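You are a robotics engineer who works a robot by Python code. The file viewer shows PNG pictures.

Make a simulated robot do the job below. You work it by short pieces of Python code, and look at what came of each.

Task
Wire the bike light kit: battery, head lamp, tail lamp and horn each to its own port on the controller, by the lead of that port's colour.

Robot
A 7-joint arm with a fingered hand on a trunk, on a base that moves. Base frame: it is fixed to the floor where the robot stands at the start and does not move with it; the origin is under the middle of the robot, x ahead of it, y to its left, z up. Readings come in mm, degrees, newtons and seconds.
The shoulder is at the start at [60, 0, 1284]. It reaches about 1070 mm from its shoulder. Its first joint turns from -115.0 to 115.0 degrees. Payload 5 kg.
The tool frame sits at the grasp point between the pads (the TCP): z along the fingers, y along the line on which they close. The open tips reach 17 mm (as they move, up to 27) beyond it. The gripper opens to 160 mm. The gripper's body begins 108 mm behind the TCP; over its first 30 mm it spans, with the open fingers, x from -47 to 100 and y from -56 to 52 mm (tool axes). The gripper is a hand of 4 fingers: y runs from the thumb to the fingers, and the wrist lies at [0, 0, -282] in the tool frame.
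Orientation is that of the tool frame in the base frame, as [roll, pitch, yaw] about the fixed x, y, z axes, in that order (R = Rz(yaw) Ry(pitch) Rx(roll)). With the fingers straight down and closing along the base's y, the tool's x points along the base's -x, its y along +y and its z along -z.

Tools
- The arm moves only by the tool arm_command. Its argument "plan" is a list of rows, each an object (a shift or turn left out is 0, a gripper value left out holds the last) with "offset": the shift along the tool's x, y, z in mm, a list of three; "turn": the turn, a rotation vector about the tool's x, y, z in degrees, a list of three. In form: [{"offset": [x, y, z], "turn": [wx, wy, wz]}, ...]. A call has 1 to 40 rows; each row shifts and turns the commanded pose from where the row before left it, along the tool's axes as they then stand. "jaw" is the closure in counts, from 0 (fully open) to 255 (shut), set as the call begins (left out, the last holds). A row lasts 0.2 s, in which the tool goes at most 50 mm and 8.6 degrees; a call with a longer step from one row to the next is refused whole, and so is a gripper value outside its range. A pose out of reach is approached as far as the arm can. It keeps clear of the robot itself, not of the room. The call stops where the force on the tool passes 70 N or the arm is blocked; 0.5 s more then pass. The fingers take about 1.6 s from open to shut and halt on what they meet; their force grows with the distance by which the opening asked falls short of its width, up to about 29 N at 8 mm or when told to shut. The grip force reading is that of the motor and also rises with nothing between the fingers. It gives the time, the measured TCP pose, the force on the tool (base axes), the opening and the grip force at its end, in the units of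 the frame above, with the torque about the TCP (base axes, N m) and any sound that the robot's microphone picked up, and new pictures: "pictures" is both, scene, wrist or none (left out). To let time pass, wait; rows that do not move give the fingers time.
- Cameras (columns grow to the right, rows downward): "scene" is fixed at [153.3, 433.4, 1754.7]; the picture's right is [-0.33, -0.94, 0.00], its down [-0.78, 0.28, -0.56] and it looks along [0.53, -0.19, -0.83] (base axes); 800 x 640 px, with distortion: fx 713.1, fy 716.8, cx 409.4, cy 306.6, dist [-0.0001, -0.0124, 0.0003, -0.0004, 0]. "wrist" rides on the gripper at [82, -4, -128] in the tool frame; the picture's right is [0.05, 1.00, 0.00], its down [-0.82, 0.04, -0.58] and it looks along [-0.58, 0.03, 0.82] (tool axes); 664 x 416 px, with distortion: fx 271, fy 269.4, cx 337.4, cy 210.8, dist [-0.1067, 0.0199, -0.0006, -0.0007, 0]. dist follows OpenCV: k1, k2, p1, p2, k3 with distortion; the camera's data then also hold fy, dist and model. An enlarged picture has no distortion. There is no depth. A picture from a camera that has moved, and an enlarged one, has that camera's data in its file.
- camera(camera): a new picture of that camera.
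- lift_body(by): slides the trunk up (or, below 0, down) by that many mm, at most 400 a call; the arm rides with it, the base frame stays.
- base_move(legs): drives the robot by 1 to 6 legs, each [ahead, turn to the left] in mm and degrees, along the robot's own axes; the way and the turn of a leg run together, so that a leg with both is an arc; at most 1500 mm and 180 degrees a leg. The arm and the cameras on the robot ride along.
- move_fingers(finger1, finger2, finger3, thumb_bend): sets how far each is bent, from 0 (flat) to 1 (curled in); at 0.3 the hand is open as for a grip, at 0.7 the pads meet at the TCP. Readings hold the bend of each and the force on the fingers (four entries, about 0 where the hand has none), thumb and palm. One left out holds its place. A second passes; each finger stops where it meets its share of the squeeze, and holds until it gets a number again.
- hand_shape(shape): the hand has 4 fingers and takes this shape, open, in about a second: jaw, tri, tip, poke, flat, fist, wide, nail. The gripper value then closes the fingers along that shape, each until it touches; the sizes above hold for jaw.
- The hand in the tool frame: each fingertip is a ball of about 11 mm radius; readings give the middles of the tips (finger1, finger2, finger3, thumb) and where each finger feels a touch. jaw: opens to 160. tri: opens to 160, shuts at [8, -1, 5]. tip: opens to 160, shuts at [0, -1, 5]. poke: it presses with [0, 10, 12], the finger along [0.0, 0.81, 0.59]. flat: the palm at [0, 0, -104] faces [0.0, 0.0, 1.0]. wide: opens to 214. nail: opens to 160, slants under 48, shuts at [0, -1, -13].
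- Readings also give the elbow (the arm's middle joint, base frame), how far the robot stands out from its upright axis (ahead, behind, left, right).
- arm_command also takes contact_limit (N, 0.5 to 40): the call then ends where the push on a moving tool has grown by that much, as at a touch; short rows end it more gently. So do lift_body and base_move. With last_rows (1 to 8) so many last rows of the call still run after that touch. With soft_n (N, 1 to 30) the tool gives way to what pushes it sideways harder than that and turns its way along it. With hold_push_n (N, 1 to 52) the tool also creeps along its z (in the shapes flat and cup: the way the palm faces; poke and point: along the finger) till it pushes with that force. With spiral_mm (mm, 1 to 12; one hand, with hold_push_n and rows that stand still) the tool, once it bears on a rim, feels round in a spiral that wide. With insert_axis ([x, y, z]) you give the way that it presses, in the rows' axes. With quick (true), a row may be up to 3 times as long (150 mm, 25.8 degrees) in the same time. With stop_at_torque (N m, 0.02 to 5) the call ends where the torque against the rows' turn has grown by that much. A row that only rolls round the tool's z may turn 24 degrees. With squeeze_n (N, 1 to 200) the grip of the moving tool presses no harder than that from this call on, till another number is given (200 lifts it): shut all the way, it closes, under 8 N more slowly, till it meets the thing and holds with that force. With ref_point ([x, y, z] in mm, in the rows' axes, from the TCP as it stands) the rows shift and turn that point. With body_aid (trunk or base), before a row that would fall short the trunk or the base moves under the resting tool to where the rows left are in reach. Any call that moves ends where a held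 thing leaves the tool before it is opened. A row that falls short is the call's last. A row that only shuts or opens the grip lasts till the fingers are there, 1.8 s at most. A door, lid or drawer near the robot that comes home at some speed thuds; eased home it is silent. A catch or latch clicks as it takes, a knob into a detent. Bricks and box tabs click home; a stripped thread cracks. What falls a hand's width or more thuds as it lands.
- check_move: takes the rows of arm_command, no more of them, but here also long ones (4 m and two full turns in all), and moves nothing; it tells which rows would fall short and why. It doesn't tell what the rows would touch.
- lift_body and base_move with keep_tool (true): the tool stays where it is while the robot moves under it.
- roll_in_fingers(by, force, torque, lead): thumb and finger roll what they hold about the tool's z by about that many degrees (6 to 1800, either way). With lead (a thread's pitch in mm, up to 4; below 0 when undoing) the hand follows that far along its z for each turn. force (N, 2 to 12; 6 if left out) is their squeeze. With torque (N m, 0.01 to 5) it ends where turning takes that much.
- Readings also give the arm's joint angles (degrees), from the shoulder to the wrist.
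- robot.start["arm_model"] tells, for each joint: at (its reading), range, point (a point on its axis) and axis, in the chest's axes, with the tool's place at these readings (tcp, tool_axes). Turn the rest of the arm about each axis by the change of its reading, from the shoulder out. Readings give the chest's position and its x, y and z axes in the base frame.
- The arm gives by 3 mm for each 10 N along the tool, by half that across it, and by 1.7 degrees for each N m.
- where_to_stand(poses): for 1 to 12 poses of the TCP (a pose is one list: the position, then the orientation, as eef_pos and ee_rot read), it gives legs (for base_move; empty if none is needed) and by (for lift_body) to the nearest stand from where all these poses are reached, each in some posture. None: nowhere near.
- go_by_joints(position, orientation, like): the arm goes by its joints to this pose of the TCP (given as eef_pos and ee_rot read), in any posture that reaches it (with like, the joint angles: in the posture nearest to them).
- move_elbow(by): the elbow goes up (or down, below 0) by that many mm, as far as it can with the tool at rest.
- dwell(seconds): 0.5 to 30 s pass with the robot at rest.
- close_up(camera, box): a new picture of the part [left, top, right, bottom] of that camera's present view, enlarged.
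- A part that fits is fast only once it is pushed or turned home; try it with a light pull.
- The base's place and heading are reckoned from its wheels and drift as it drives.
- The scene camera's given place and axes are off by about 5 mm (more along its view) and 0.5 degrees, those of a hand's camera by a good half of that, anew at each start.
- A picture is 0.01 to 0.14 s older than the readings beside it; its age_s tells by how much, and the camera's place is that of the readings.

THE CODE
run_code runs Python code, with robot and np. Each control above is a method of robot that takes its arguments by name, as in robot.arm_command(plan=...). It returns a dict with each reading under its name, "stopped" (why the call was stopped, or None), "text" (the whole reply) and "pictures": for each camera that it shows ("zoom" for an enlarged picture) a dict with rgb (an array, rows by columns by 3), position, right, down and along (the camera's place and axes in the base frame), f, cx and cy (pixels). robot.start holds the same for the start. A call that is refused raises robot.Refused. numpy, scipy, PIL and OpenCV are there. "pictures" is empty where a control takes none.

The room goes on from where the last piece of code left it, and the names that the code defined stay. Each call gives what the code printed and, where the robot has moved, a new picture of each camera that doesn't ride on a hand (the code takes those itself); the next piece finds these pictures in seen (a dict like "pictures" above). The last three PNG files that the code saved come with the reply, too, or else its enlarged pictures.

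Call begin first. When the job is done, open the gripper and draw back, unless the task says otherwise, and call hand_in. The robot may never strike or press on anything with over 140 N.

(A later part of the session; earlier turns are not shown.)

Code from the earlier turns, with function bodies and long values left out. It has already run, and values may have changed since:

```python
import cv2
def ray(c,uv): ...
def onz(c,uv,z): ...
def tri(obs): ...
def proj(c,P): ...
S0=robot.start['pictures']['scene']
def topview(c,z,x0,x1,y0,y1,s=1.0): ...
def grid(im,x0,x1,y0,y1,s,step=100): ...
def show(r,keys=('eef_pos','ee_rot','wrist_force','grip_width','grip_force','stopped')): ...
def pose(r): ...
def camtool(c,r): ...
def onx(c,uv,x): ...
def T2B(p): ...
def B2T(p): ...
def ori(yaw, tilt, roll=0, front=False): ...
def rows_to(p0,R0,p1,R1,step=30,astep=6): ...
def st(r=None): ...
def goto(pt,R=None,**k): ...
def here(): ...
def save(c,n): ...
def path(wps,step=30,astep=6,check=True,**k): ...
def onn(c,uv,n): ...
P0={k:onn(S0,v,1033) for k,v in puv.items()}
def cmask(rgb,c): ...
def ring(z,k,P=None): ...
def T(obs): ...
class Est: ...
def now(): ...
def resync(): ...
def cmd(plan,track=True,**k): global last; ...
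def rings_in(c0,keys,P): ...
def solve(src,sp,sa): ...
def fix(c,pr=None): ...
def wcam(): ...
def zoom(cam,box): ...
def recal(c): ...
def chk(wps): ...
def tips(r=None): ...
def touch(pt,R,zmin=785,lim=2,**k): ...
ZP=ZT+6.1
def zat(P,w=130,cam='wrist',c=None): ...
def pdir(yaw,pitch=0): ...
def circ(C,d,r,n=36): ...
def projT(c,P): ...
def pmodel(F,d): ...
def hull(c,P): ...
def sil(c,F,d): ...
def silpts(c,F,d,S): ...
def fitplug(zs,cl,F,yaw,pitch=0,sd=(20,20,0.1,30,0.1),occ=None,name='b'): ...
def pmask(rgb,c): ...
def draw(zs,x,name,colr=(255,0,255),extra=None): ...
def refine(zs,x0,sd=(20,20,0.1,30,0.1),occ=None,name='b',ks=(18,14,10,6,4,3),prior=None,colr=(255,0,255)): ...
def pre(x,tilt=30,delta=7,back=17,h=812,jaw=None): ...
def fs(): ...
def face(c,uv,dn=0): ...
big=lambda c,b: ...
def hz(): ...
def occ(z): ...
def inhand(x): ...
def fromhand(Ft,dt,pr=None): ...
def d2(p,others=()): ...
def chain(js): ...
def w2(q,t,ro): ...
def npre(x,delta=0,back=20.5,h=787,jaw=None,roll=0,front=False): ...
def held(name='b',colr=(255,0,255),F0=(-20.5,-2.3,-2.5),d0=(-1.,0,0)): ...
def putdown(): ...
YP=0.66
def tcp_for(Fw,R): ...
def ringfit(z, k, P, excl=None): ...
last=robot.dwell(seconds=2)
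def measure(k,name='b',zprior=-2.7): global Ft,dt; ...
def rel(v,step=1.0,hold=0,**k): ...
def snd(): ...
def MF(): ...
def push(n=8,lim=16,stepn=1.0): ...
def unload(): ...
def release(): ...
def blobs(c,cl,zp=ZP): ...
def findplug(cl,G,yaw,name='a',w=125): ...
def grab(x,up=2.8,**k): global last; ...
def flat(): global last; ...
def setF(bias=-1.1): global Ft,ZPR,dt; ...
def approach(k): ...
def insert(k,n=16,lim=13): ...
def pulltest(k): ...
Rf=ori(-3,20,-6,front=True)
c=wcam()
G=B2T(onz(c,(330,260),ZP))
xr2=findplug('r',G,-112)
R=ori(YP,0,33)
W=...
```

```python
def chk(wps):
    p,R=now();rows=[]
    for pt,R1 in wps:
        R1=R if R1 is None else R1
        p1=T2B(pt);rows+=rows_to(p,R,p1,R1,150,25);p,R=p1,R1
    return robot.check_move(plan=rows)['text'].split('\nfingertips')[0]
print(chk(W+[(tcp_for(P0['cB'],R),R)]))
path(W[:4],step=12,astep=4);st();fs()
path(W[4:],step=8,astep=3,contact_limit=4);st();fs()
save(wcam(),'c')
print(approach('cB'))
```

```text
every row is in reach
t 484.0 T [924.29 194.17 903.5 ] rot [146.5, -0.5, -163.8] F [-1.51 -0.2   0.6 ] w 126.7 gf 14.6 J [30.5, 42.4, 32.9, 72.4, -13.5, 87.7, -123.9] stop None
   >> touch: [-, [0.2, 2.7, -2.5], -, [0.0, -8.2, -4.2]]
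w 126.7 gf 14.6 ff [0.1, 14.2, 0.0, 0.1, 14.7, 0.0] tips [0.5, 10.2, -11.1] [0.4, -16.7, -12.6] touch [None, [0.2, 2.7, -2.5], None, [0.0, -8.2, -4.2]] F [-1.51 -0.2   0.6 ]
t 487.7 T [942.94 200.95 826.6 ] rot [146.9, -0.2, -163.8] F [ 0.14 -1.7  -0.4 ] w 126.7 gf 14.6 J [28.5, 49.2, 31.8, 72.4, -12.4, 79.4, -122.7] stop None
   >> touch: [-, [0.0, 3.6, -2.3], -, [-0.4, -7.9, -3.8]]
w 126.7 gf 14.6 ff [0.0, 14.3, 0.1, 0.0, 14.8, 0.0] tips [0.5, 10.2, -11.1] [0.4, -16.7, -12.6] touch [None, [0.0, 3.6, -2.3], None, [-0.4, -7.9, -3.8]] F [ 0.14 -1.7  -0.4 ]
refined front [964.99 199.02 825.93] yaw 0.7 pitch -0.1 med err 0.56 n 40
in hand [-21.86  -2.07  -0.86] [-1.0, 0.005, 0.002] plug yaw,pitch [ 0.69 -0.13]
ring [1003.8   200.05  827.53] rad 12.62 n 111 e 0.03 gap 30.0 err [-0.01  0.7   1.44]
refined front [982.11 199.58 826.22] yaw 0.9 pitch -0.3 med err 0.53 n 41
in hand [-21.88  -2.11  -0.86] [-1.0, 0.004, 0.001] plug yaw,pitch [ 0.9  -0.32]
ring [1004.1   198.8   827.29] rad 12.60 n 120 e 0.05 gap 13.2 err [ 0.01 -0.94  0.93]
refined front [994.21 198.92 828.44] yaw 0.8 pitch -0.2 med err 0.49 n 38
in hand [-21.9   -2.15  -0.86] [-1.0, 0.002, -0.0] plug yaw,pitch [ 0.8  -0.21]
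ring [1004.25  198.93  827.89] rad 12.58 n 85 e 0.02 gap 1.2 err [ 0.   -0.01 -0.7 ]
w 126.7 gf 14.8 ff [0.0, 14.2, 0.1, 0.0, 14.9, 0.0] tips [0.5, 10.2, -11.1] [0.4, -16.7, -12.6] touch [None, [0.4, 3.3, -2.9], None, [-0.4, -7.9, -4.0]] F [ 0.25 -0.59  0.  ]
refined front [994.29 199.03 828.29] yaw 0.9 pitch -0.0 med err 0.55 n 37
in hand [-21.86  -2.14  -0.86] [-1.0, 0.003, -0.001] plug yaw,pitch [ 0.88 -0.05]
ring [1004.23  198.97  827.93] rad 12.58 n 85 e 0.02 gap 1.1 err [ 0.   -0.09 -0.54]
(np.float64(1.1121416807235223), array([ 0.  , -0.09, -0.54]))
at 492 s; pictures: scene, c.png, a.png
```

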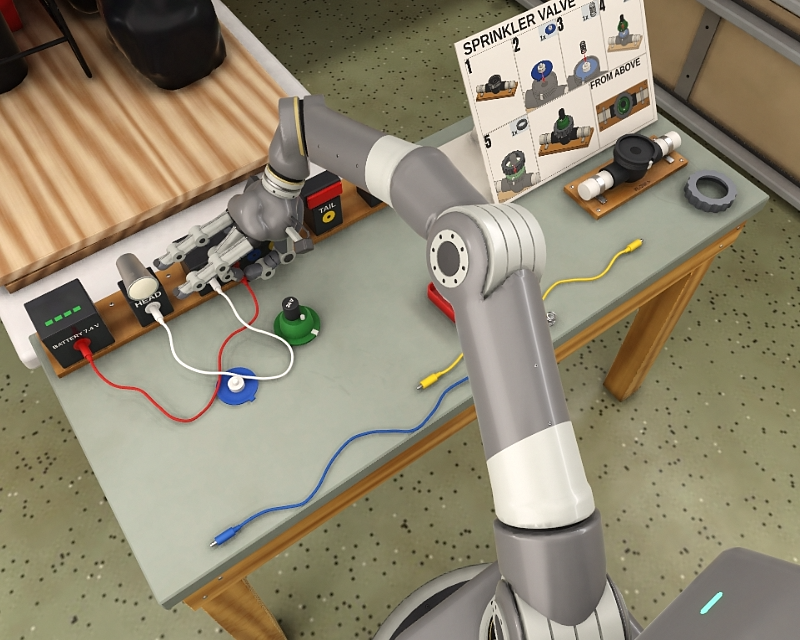

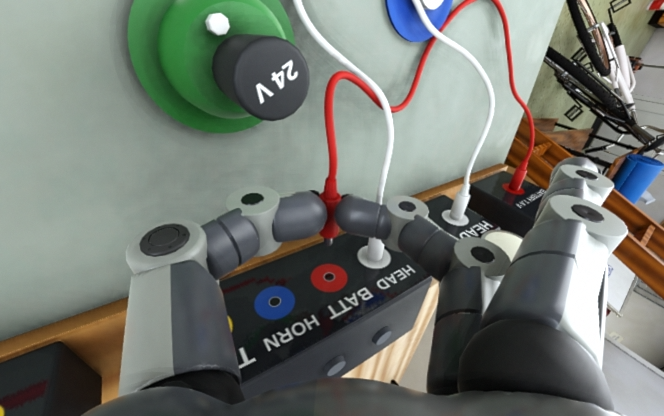

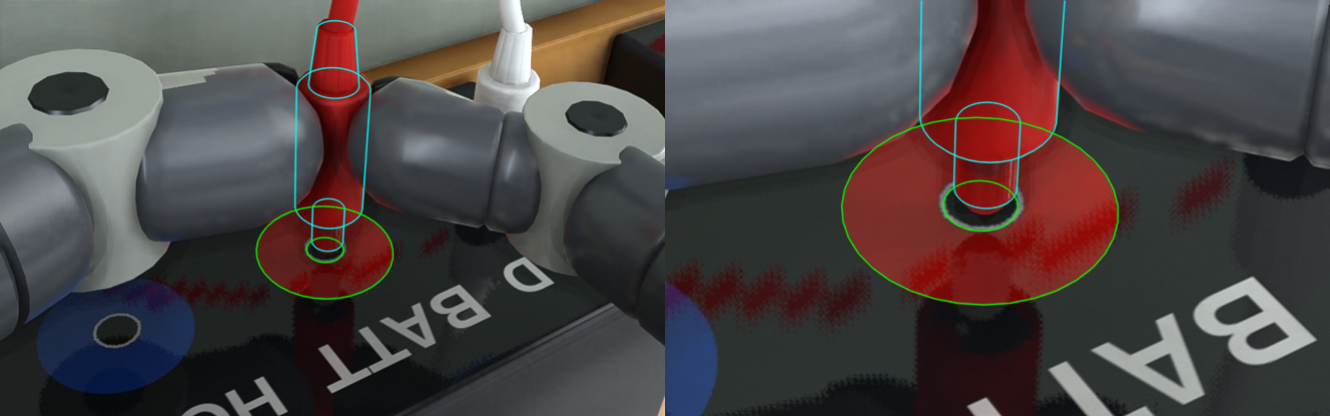

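```python
rel([0,0.3,-0.8])
ok,g=insert('cB');print(ok,g)
if ok:
    print(pulltest('cB'));release()
    path([([880,150,930],ori(0,5)),([720,100,960],ori(0,-10))]);st()
    c=wcam();save(c,'a');print({k:blobs(c,k) for k in 'yb'})
```

```text
0 [972.78 200.61 828.4 ] F [-0.26  0.03  0.11] [0.0, 14.2, 0.1, 0.2, 15.0, 0.0] []
1 [973.05 200.85 827.5 ] F [ 0.07  0.06 -0.13] [0.1, 14.2, 0.0, 0.0, 14.8, 0.1] []
2 [974.54 202.09 827.6 ] F [-0.91 -0.27 -1.33] [0.0, 14.3, 0.0, 0.0, 15.8, 0.1] []
3 [975.03 201.95 827.4 ] F [-1.99  0.74 -0.65] [0.0, 15.0, 0.1, 0.1, 15.2, 0.0] []
4 [976.81 201.65 827.8 ] F [-3.74  0.76 -0.58] [0.0, 15.2, 0.0, 0.0, 15.1, 0.1] []
5 [978.14 201.59 825.9 ] F [-5.31 -0.49 -1.22] [0.0, 14.4, 0.0, 0.0, 16.0, 0.0] []
6 [979.56 201.81 827.1 ] F [-7.91  0.93 -0.39] [0.1, 15.2, 0.0, 0.0, 15.1, 0.1] []
7 [980.97 201.31 826.5 ] F [-10.53   0.13   0.34] [0.0, 15.3, 0.0, 0.1, 15.7, 0.0] []
8 [982.28 201.87 825.2 ] F [-8.   -0.68 -1.03] [0.0, 14.8, 0.1, 0.0, 16.4, 0.0] ['heard: snap']
9 [983.14 201.63 826.3 ] F [-7.72 -0.88  0.51] [0.1, 15.1, 0.1, 0.0, 16.1, 0.0] []
10 [983.24 201.6  826.3 ] F [-8.26  0.27  0.51] [0.1, 15.5, 0.0, 0.1, 15.6, 0.0] []
11 [985.28 202.58 826.6 ] F [-9.78  0.49  0.47] [0.0, 15.4, 0.0, 0.0, 15.8, 0.0] []
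12 [985.63 202.69 826.5 ] F [-12.29   0.12   0.09] [0.0, 15.9, 0.1, 0.1, 16.3, 0.1] []
13 [986.1  201.41 826.4 ] F [-13.04   0.66   0.65] [0.0, 16.6, 0.0, 0.1, 16.2, 0.0] []
refined front [1006.39  199.98  824.85] yaw 0.6 pitch -0.1 med err 0.49 n 42
in hand [-19.37  -2.18  -0.86] [-1.0, 0.001, -0.006] plug yaw,pitch [ 0.56 -0.09]
ring [1005.05  199.04  826.35] rad 12.48 n 33 e 0.02 gap -9.4 err [ 0.   -0.3   0.57]
w 127.1 gf 16.4 ff [0.0, 16.6, 0.0, 0.1, 16.2, 0.0] tips [0.1, 10.8, -10.4] [0.4, -16.7, -12.6] touch [None, [-0.6, 2.6, -2.8], None, [-0.1, -7.4, -4.0]] F [-12.3    0.99   0.3 ]
True -9.444632058123329
unloaded [-0.7   0.2  -1.62]
pull [-0.74 -0.31 -1.84] []
pull [ 2.16 -0.97 -2.11] []
pull [ 6.52 -0.7  -0.72] []
refined front [1005.24  199.71  826.27] yaw 0.5 pitch 0.4 med err 0.56 n 42
in hand [-19.81  -2.36  -0.86] [-1.0, 0.0, -0.01] plug yaw,pitch [0.51 0.39]
ring [1004.72  199.18  827.21] rad 12.52 n 38 e 0.02 gap -9.8 err [ 0.01 -0.68  1.15]
unloaded [ 0.35 -0.67  0.36]
-9.782988179899943
w 21.2 gf 0.1 ff [0.0, 0.0, 0.1, 0.0, 0.1, 0.0] tips [-0.1, 21.3, -10.6] [-0.4, -24.0, -13.3] touch None F [-0.91  0.46  1.7 ]
None None
t 525.3 T [721.85 100.55 959.6 ] rot [179.6, -9.8, -164.2] F [0.45 0.5  0.9 ] w 21.2 gf 0.0 J [26.1, 10.7, 21.0, 100.7, -32.9, 94.5, -122.1] stop None
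{'y': [array([ 649.06, -124.96,  784.9 ]), array([ 651.93, -143.44,  784.9 ]), array([ 660.11, -157.62,  784.9 ]), array([666.83,  46.71, 784.9 ]), array([ 670.65, -169.15,  784.9 ]), array([ 679.29, -181.76,  784.9 ]), array([ 688.13, -205.19,  784.9 ]), array([1004.28,    5.23,  784.9 ]), array([1003.31,   21.43,  784.9 ]), array([1001.66,  106.58,  784.9 ]), array([1001.1 ,  124.27,  784.9 ]), array([1002.17,  181.29,  784.9 ])], 'b': [array([614.35, 288.59, 784.9 ]), array([638.54, -46.26, 784.9 ]), array([618.51, 314.25, 784.9 ]), array([625.14, 328.97, 784.9 ]), array([630.87, 343.86, 784.9 ]), array([632.99, 363.25, 784.9 ]), array([631.69, 404.08, 784.9 ])]}
at 525 s; pictures: scene, b.png, a.png
```

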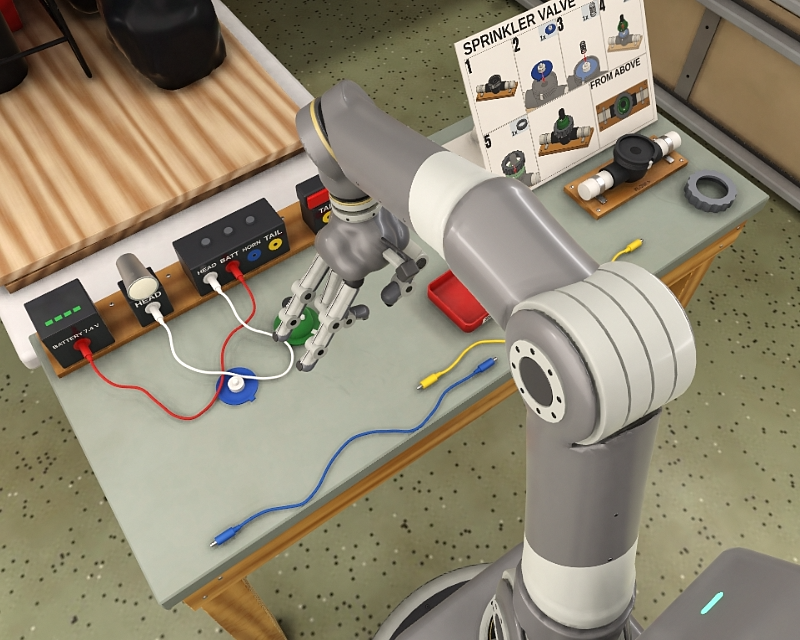

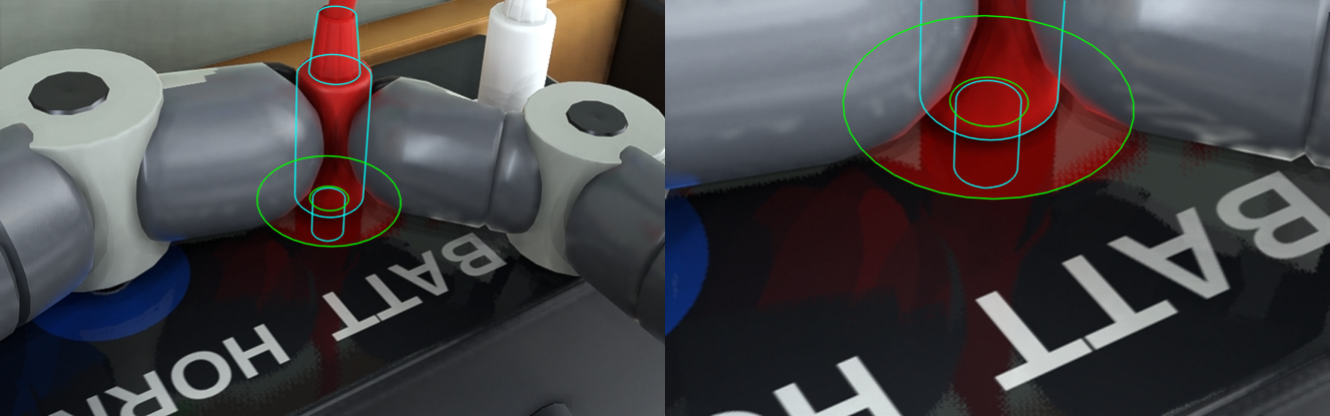

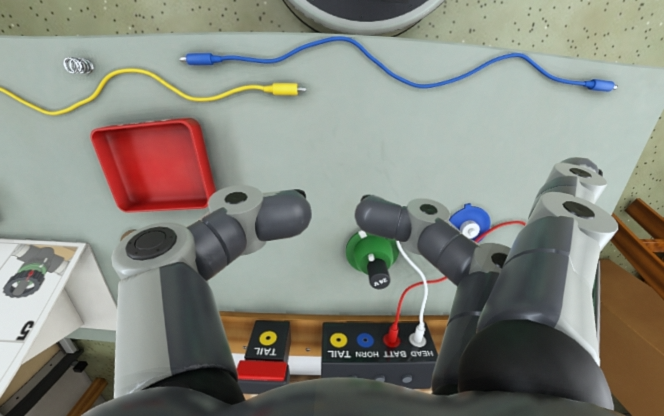

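```python
W=[([680,300,930],ori(40,0)),([636,402,870],ori(88,0))]
print(chk(W+[([632,400,779],ori(92,0))]))
path(W,jaw=216);goto([633,402,817],step=10,contact_limit=3);st()
xb=findplug('b',[632,410,ZP],90)
grab(xb,back=20.5,up=2.8);Ft,dt=held(colr=(255,255,0));setF(-1.6)
```

```text
every row is in reach
t 531.2 T [634.06 404.75 817.2 ] rot [179.7, -0.2, -76.6] F [-0.26  0.18 -0.8 ] w 22.4 gf 0.1 J [4.2, 14.6, 43.0, 122.1, -28.2, 56.1, -145.6] stop None
plug front [632.83 421.76 784.89] yaw 90.6 pitch 0.0 med err 0.74 n 112
refined front [632.82 421.79 784.88] yaw 90.7 pitch -0.0 med err 0.46 n 112
down [632.34 402.33 778.3 ] [None, [4.2, 19.0, -0.6], None, None]
shut [631.34 401.36 782.6 ]
w 3.2 gf 5.0 ff [0.0, 4.4, 0.0, 0.1, 4.7, 0.0] tips [0.4, 11.3, -12.0] [0.4, -15.8, -14.0] touch [None, [-1.7, 4.8, -3.7], None, [-1.9, -6.8, -4.3]] F [ 0.62 -0.38  1.6 ]
w 2.6 gf 8.5 ff [0.0, 7.6, 0.1, 0.1, 7.6, 0.0] tips [0.4, 11.3, -12.0] [-0.4, -16.1, -13.2] touch [None, [-0.7, 4.3, -3.4], None, [-1.1, -6.4, -2.9]] F [-0.55 -0.47 -0.8 ]
w 130.8 gf 14.7 ff [0.1, 14.6, 0.0, 0.1, 14.5, 0.0] tips [-0.4, 11.3, -10.9] [-0.4, -16.1, -13.2] touch [None, [-1.8, 3.3, -1.3], None, [-2.2, -8.0, -2.0]] F [ 0.05  0.19 -0.8 ]
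[[29.6, 125.6, -16.1], [-0.4, 11.3, -10.9], [-30.1, 126.6, -17.2], [-0.4, -16.1, -13.2]]
refined front [634.28 424.79 798.07] yaw 90.3 pitch 2.0 med err 0.60 n 42
in hand [-22.25  -2.08   0.02] [-1.0, -0.004, -0.031]
Ft [-20.93  -2.09  -1.58]
at 546 s; pictures: scene, a.png, b.png
```

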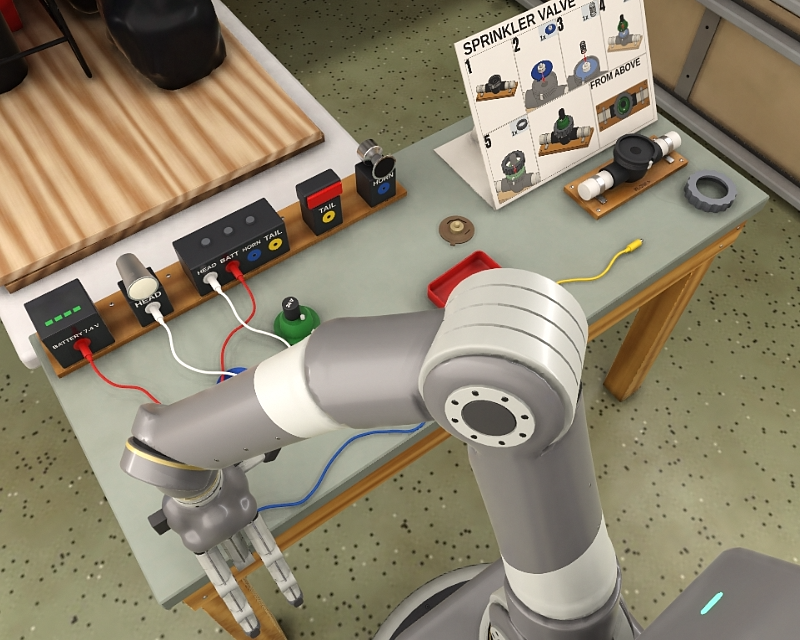

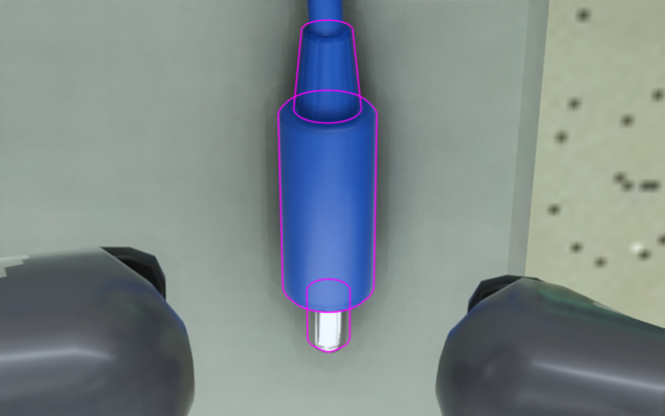

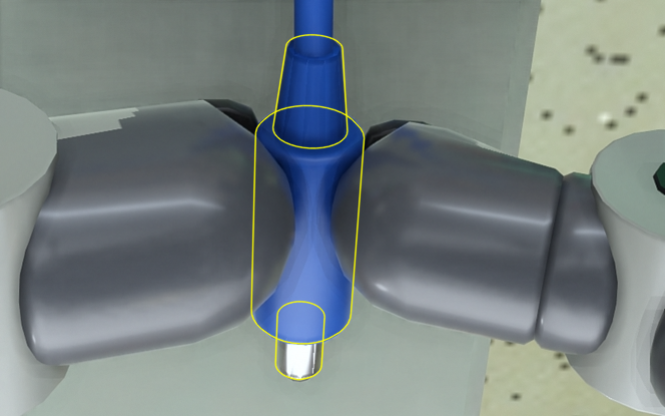

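```python
path([([680,420,830],None),([700,450,900],None),([705,455,980],ori(75,0))],step=10,astep=3);st();fs()
```

```text
t 551.4 T [704.18 455.68 979.6 ] rot [179.8, 0.0, -89.1] F [ 0.34  0.11 -0.4 ] w 130.7 gf 14.6 J [-1.2, 16.1, 40.9, 93.6, -36.7, 88.7, -147.1] stop None
   >> touch: [-, [-1.5, 3.2, -3.6], -, [-1.5, -7.8, -2.3]]
w 130.7 gf 14.6 ff [0.0, 15.0, 0.0, 0.0, 15.0, 0.0] tips [-0.4, 11.3, -10.9] [-0.4, -16.1, -13.2] touch [None, [-1.5, 3.2, -3.6], None, [-1.5, -7.8, -2.3]] F [ 0.34  0.11 -0.4 ]
at 551 s; pictures: scene
```

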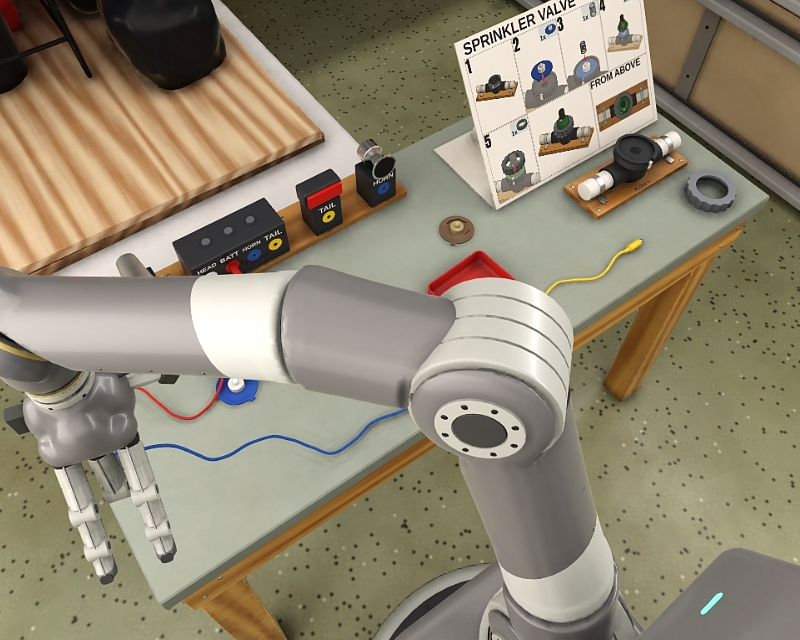

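```python
path([([715,455,1040],ori(40,0))],step=8,astep=3);st();fs()
```

```text
t 554.1 T [ 715.38  454.49 1037.4 ] rot [179.8, -0.1, -124.0] F [-0.89 -0.58 -0.4 ] w 130.7 gf 14.7 J [-5.6, 15.5, 35.7, 84.7, -39.5, 99.7, -119.3] stop None
   >> touch: [-, [-2.3, 3.2, -3.2], -, [-1.2, -7.5, -1.5]]
w 130.7 gf 14.7 ff [0.0, 15.1, 0.0, 0.0, 15.0, 0.0] tips [-0.4, 11.3, -10.9] [-0.4, -16.1, -13.2] touch [None, [-2.3, 3.2, -3.2], None, [-1.2, -7.5, -1.5]] F [-0.89 -0.58 -0.4 ]
at 554 s; pictures: scene
```

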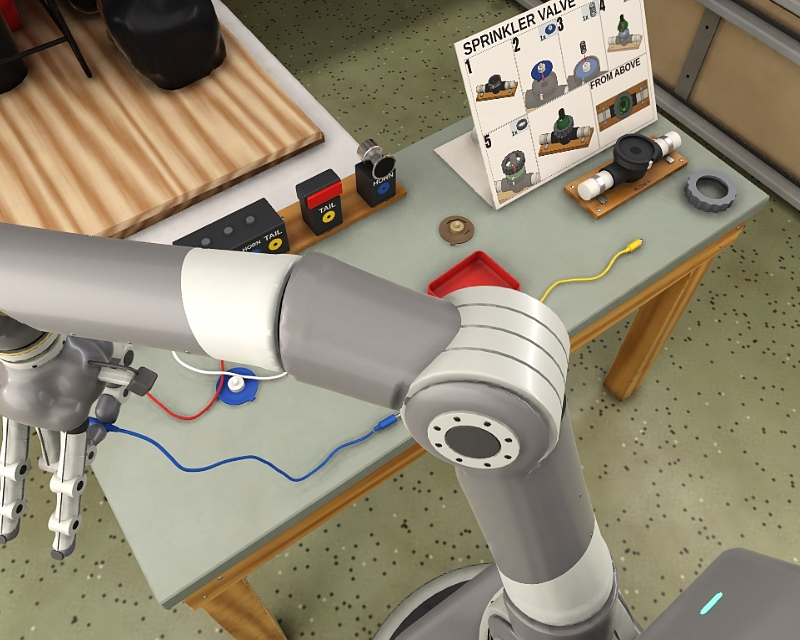

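```python
R=ori(YP,0,28)
W=[([710,320,1090],ori(20,10)),([725,170,1100],ori(0,15)),([800,70,1070],ori(0,15,5)),([880,60,980],ori(0,5,15)),([925,110,900],R),(tcp_for(P0['cN']+[-40,0,30],R),R),(tcp_for(P0['cN']+[-38,0,0],R),R)]
print(chk(W+[(tcp_for(P0['cN'],R),R)]))
path(W[:3],step=14,astep=4);st();fs()
save(robot.camera(camera='scene')['pictures']['scene'],'a')
path(W[3:5],step=12,astep=4);st();fs()
save(wcam(),'b')
```

```text
every row is in reach
t 561.2 T [ 801.54   70.   1068.1 ] rot [174.9, 15.0, -165.5] F [ 0.12  0.07 -0.3 ] w 130.7 gf 16.0 J [20.6, 3.5, 6.2, 93.8, -15.0, 82.4, -129.6] stop None
   >> touch: [-, [-3.4, 4.0, -2.9], -, [-1.9, -7.4, -3.7]]
w 130.7 gf 16.0 ff [0.1, 15.4, 0.0, 0.0, 15.6, 0.0] tips [-0.4, 11.3, -10.9] [-0.4, -16.1, -13.2] touch [None, [-3.4, 4.0, -2.9], None, [-1.9, -7.4, -3.7]] F [ 0.12  0.07 -0.3 ]
t 565.7 T [924.74 109.45 898.1 ] rot [152.2, -0.2, -163.4] F [-0.96  0.27  0.7 ] w 130.7 gf 15.0 J [23.4, 41.1, 12.7, 68.1, -9.7, 94.9, -137.4] stop None
   >> touch: [-, [-1.5, 3.4, -2.7], -, [-1.7, -8.0, -3.1]]
w 130.7 gf 15.0 ff [0.0, 15.5, 0.1, 0.0, 15.7, 0.0] tips [-0.4, 11.3, -10.9] [-0.4, -16.1, -13.2] touch [None, [-1.5, 3.4, -2.7], None, [-1.7, -8.0, -3.1]] F [-0.96  0.27  0.7 ]
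at 566 s; pictures: scene, a.png, b.png
```

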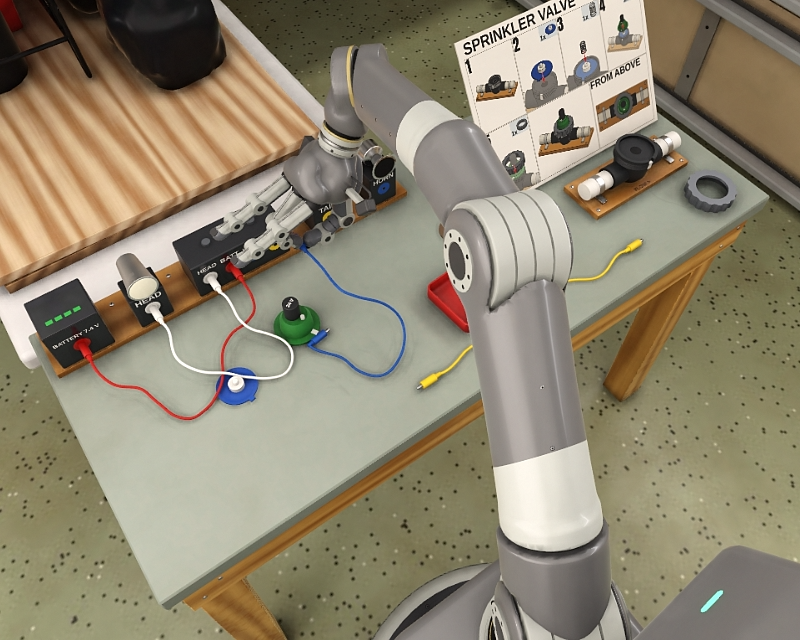

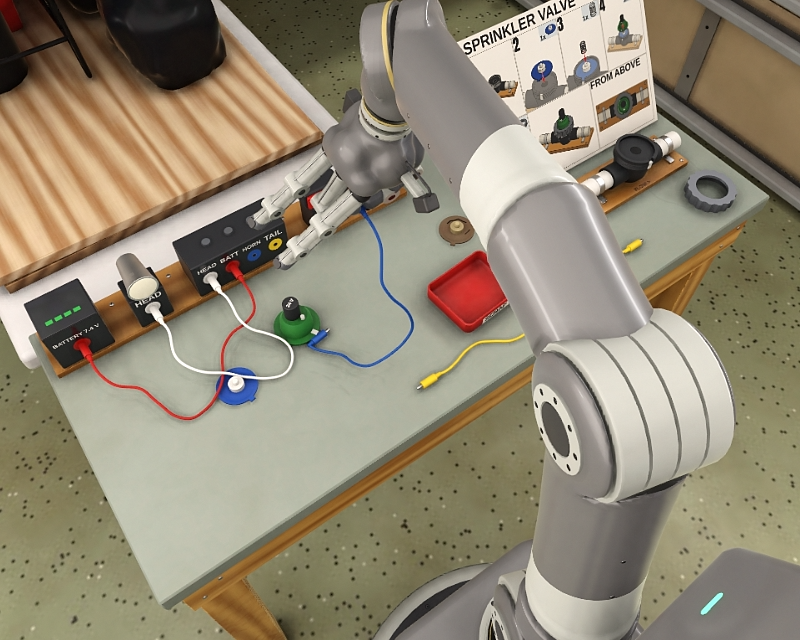

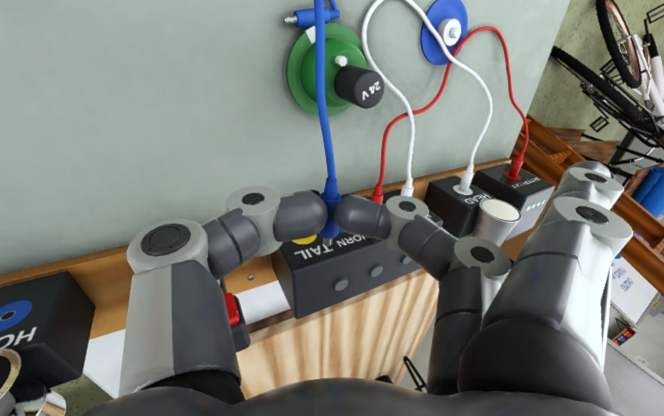

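```python
z=zoom('scene',[250,270,430,414]);save(z,'a')
S1=robot.camera(camera='scene')['pictures']['scene']
save(np.hstack([cv2.resize(s_['rgb'][280:420,200:340],None,fx=4,fy=4,interpolation=cv2.INTER_CUBIC) for s_ in (S0,S1)]),'b')
c=wcam();print(B2T(onz(c,(305,18),ZP)),B2T(onz(c,(287,20),ZP)))
```

```text
[833.96 137.78 784.9 ] [836.14 123.64 784.9 ]
at 566 s; pictures: a.png, b.png
```

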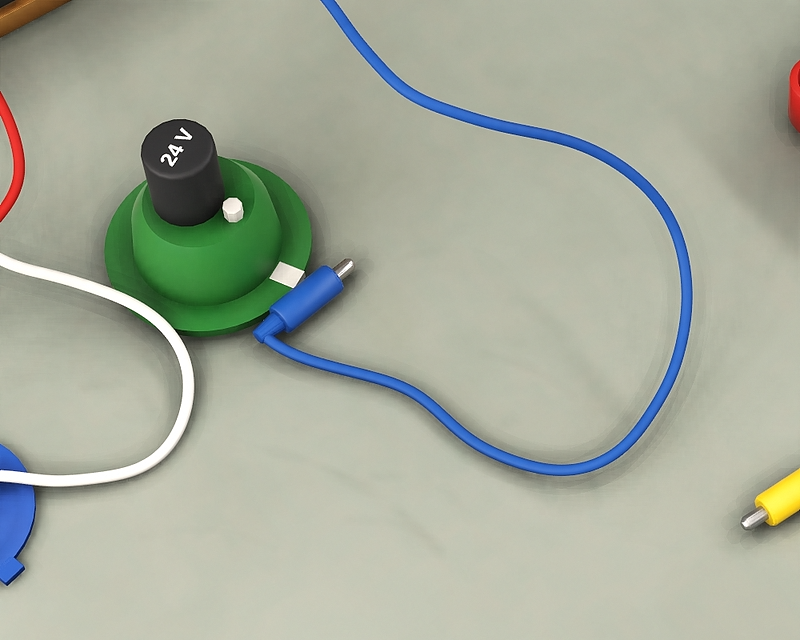

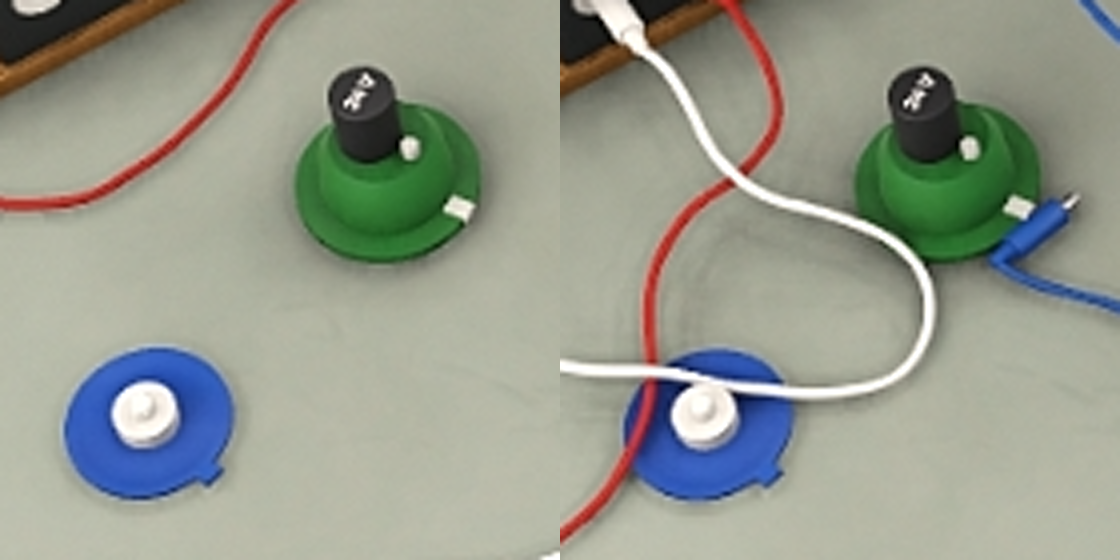

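```python
def sc(box=(200,200,560,490)):
    return cv2.resize(zoom('scene',box)['rgb'],(600,480))
W=[([870,70,1000],ori(0,15,5)),([810,70,1100],ori(0,40)),([775,70,1160],ori(0,55)),([760,70,1200],ori(0,60))]
print(chk(W+[([750,70,1300],ori(0,65))]))
ims=[]
for w in W:
    path([w],step=8,astep=3);ims.append(sc())
st();fs()
save(np.vstack([np.hstack(ims[:2]),np.hstack(ims[2:])]),'a')
```

```text
every row is in reach
CHECK would fall short: row 4, 5, 6, 7, 8, 9 (row 4: the arm would meet the robot's body; short by 5.0 mm and 1.0 degrees; another posture of the arm reaches the last pose; with body_aid the robot looks for a place from which the rows are in reach)
fingertips at the last pose, as now bent (base frame): [[662.0, 391.0, 1145.0], [714.0, 286.0, 1166.0], [694.0, 401.0, 1194.0], [720.0, 259.0, 1167.0]]
Traceback (most recent call last):
  File "code61", line 8, in <module>
    path([w],step=8,astep=3);ims.append(sc())
    ~~~~^^^^^^^^^^^^^^^^^^^^
  File "code9", line 11, in path
    if not c['text'].startswith('every row is in reach'): print('CHECK',c['text']);raise Exception('short')
                                                                                   ^^^^^^^^^^^^^^^^^^^^^^^^
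Exception: short
at 573 s; pictures: scene, 836_zoom.png, 839_zoom.png
```

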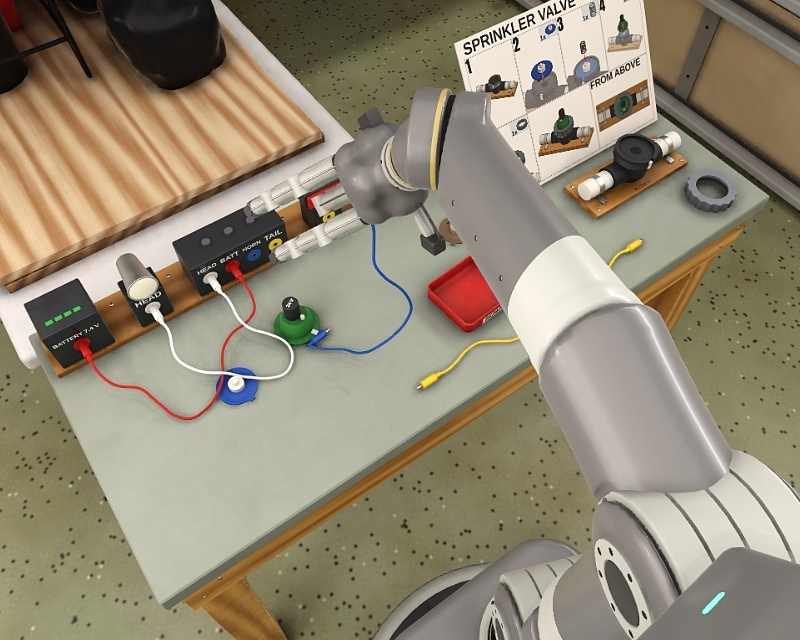

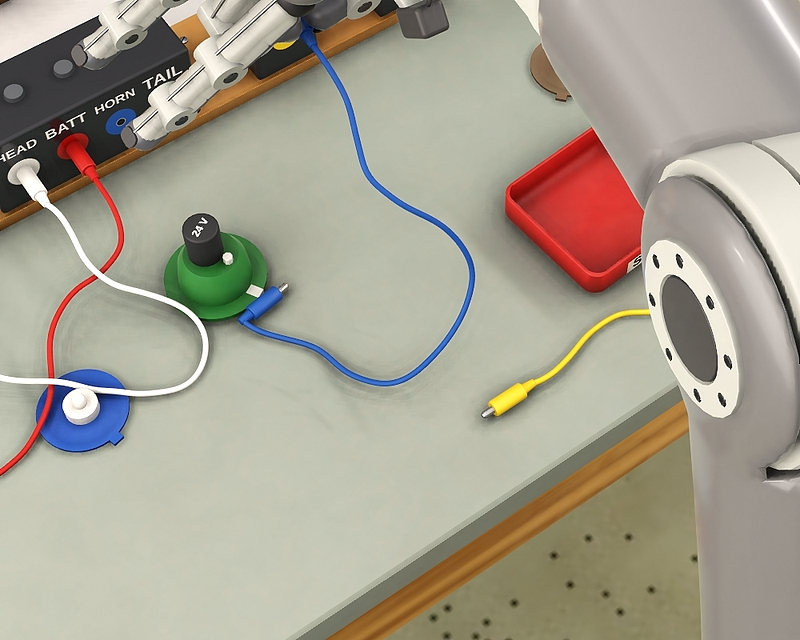

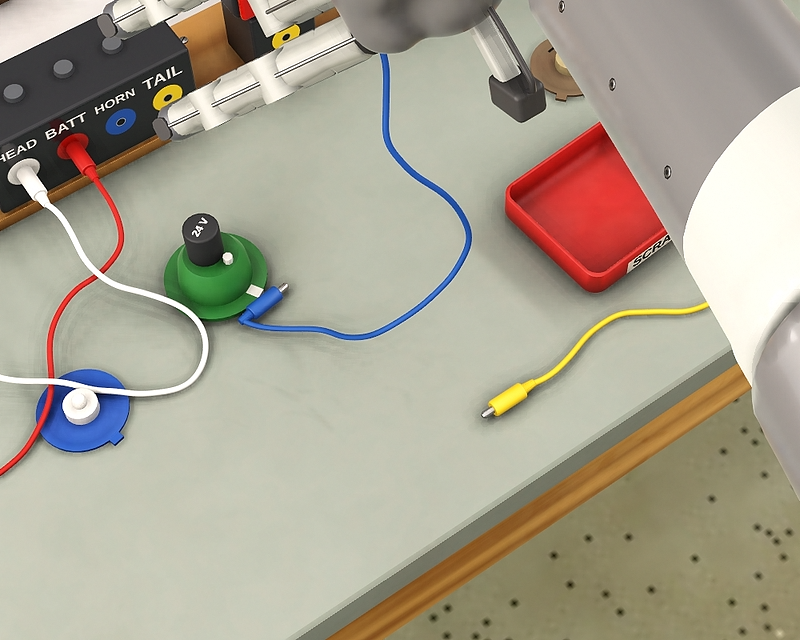

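```python
st()
W=[([790,70,1130],ori(0,25)),([760,70,1160],ori(0,20)),([740,80,1185],ori(0,20)),([730,90,1205],ori(0,20))]
print(chk(W+[([730,90,1290],ori(0,25))]))
ims=[]
for w in W:
    path([w],step=6,astep=3);ims.append(sc())
st();fs()
save(np.vstack([np.hstack(ims[:2]),np.hstack(ims[2:])]),'a')
```

```text
t 572.8 T [ 809.41   70.27 1099.  ] rot [-179.9, 39.9, -164.2] F [-0.3  0.4  0.5] w 130.7 gf 15.8 J [22.1, -11.4, 6.0, 112.8, 4.6, 47.7, -127.3] stop None
   >> touch: [-, [-3.0, 2.8, -3.5], -, [-1.8, -8.4, -2.8]]
every row is in reach
t 579.9 T [ 728.91   90.24 1206.5 ] rot [180.0, 19.8, -164.3] F [-0.1   0.03 -0.7 ] w 130.7 gf 15.6 J [21.9, -9.2, 8.5, 88.0, -24.2, 98.2, -133.0] stop None
   >> touch: [-, [-1.9, 2.2, -2.6], -, [-0.8, -7.0, -2.0]]
w 130.7 gf 15.6 ff [0.0, 15.6, 0.0, 0.0, 15.8, 0.0] tips [-0.7, 10.4, -11.1] [-0.4, -16.1, -13.2] touch [None, [-1.9, 2.2, -2.6], None, [-0.8, -7.0, -2.0]] F [-0.1   0.03 -0.7 ]
at 580 s; pictures: scene, a.png
```

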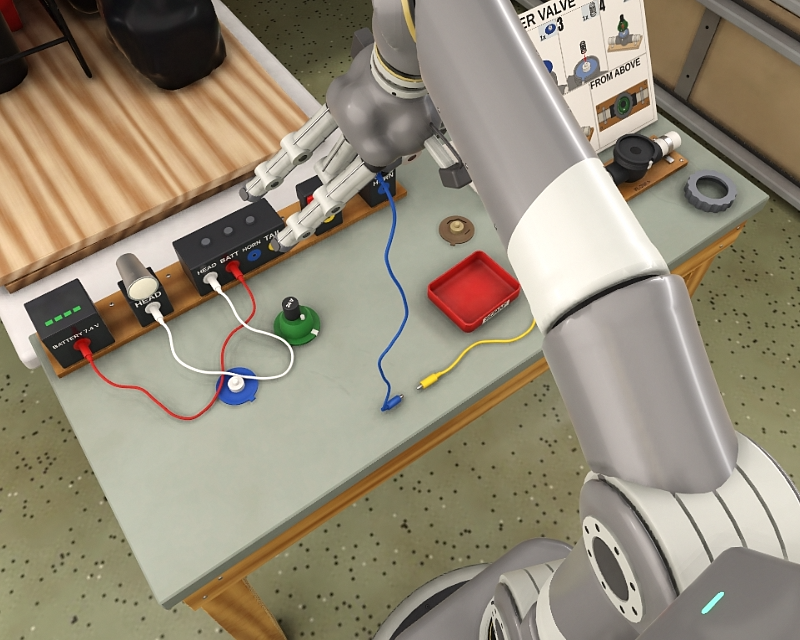

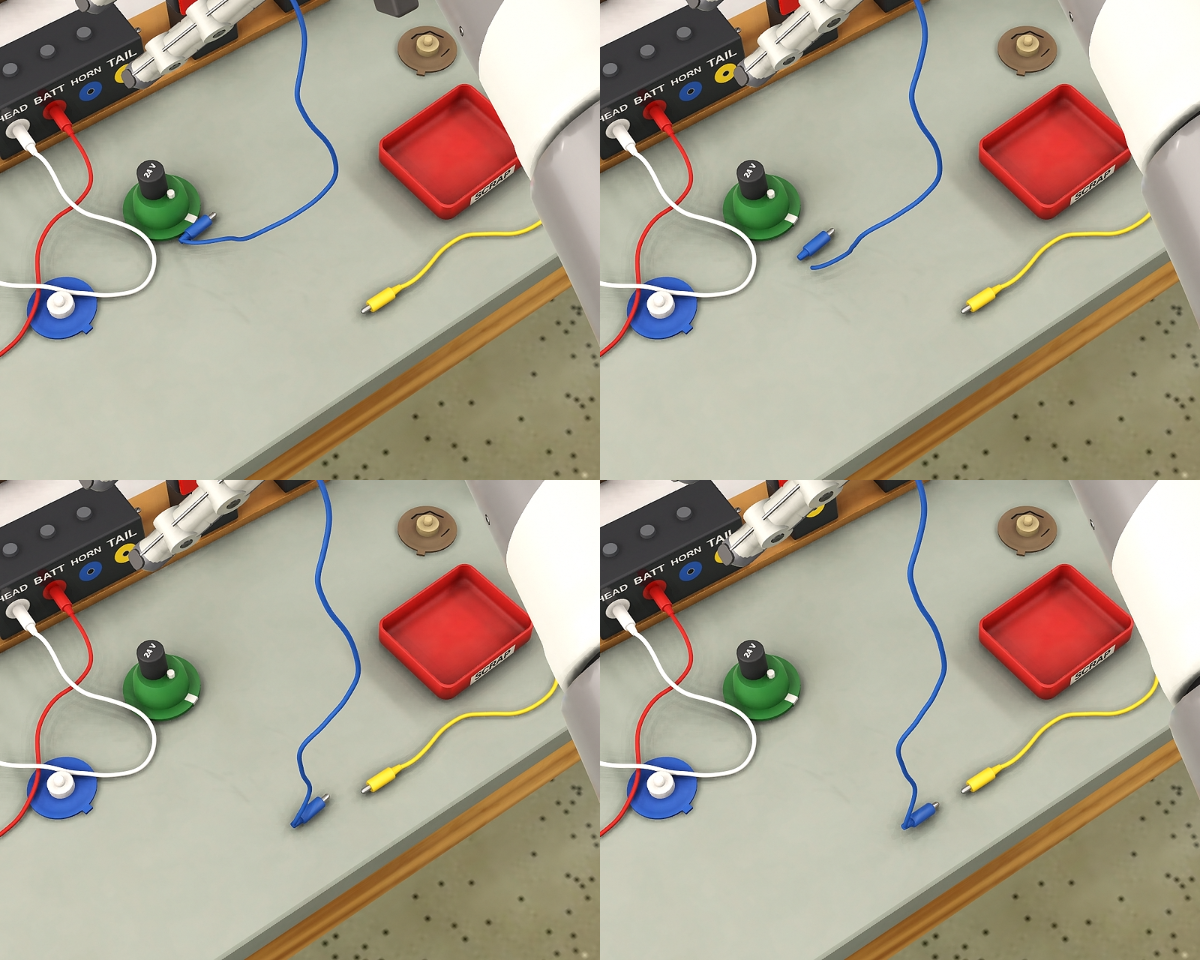

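```python
W=[([740,40,1160],ori(-25,15)),([760,-10,1090],ori(-40,10)),([790,-30,1010],ori(-35,5)),([830,-20,940],ori(-15,0))]
print(chk(W))
ims=[]
for w in W:
    path([w],step=7,astep=3);ims.append(sc())
st();fs()
save(np.vstack([np.hstack(ims[:2]),np.hstack(ims[2:])]),'a')
```

```text
every row is in reach
t 592.6 T [829.26 -19.01 941.9 ] rot [179.9, 0.2, -178.9] F [ 0.22 -0.69  0.1 ] w 130.7 gf 15.7 J [26.4, 23.4, 10.6, 85.2, -29.0, 85.2, -115.1] stop None
   >> touch: [-, [-1.3, 2.7, -3.0], -, [-0.3, -7.3, -2.8]]
w 130.7 gf 15.7 ff [0.0, 15.7, 0.0, 0.0, 15.9, 0.0] tips [-0.7, 10.4, -11.1] [-0.4, -16.1, -13.2] touch [None, [-1.3, 2.7, -3.0], None, [-0.3, -7.3, -2.8]] F [ 0.22 -0.69  0.1 ]
at 593 s; pictures: scene, a.png
```

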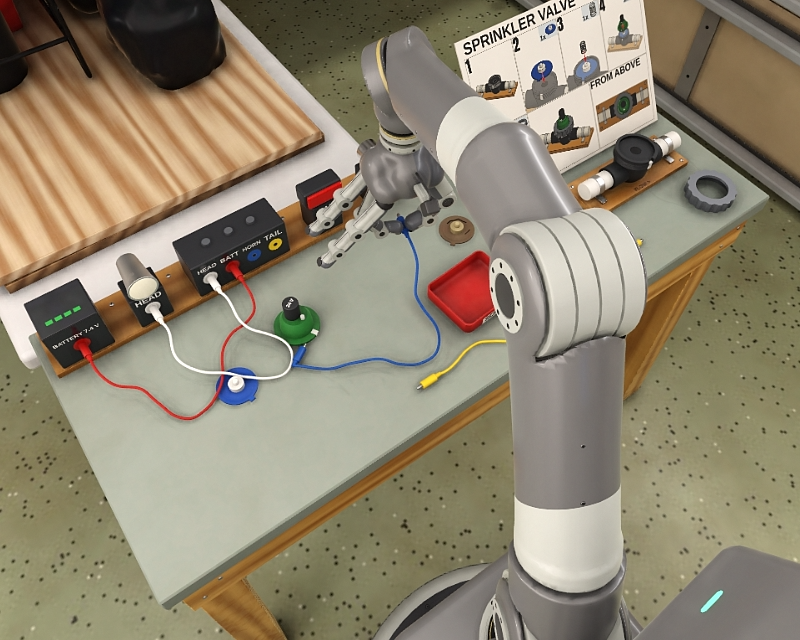

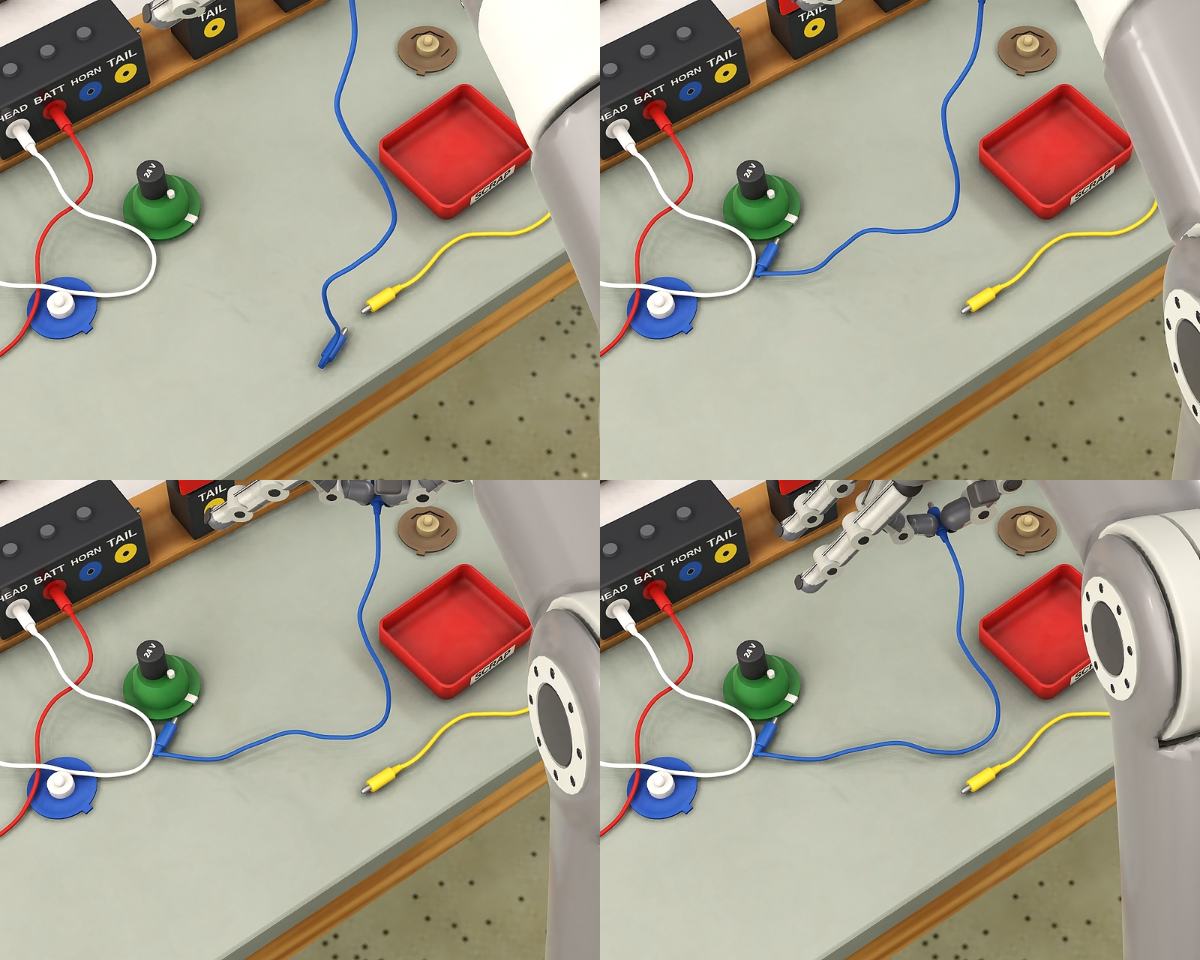

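```python
W=[([800,-60,905],ori(-40,0)),([785,-110,895],ori(-55,0)),([775,-150,890],ori(-65,0)),([770,-185,885],ori(-70,0))]
print(chk(W))
ims=[]
for w in W:
    path([w],step=6,astep=3);ims.append(sc())
st();fs()
save(np.vstack([np.hstack(ims[:2]),np.hstack(ims[2:])]),'a')
```

```text
every row is in reach
t 600.9 T [ 771.22 -185.91  883.7 ] rot [-180.0, 0.0, 125.7] F [0.26 0.55 0.4 ] w 130.7 gf 15.3 J [35.0, 28.8, -0.9, 84.9, -21.8, 78.4, -77.9] stop None
   >> touch: [-, [-1.2, 3.2, -2.6], -, [-0.7, -7.5, -2.3]]
w 130.7 gf 15.3 ff [0.0, 15.7, 0.0, 0.0, 15.9, 0.0] tips [-0.7, 10.4, -11.1] [-0.4, -16.1, -13.2] touch [None, [-1.2, 3.2, -2.6], None, [-0.7, -7.5, -2.3]] F [0.26 0.55 0.4 ]
at 601 s; pictures: scene, a.png
```

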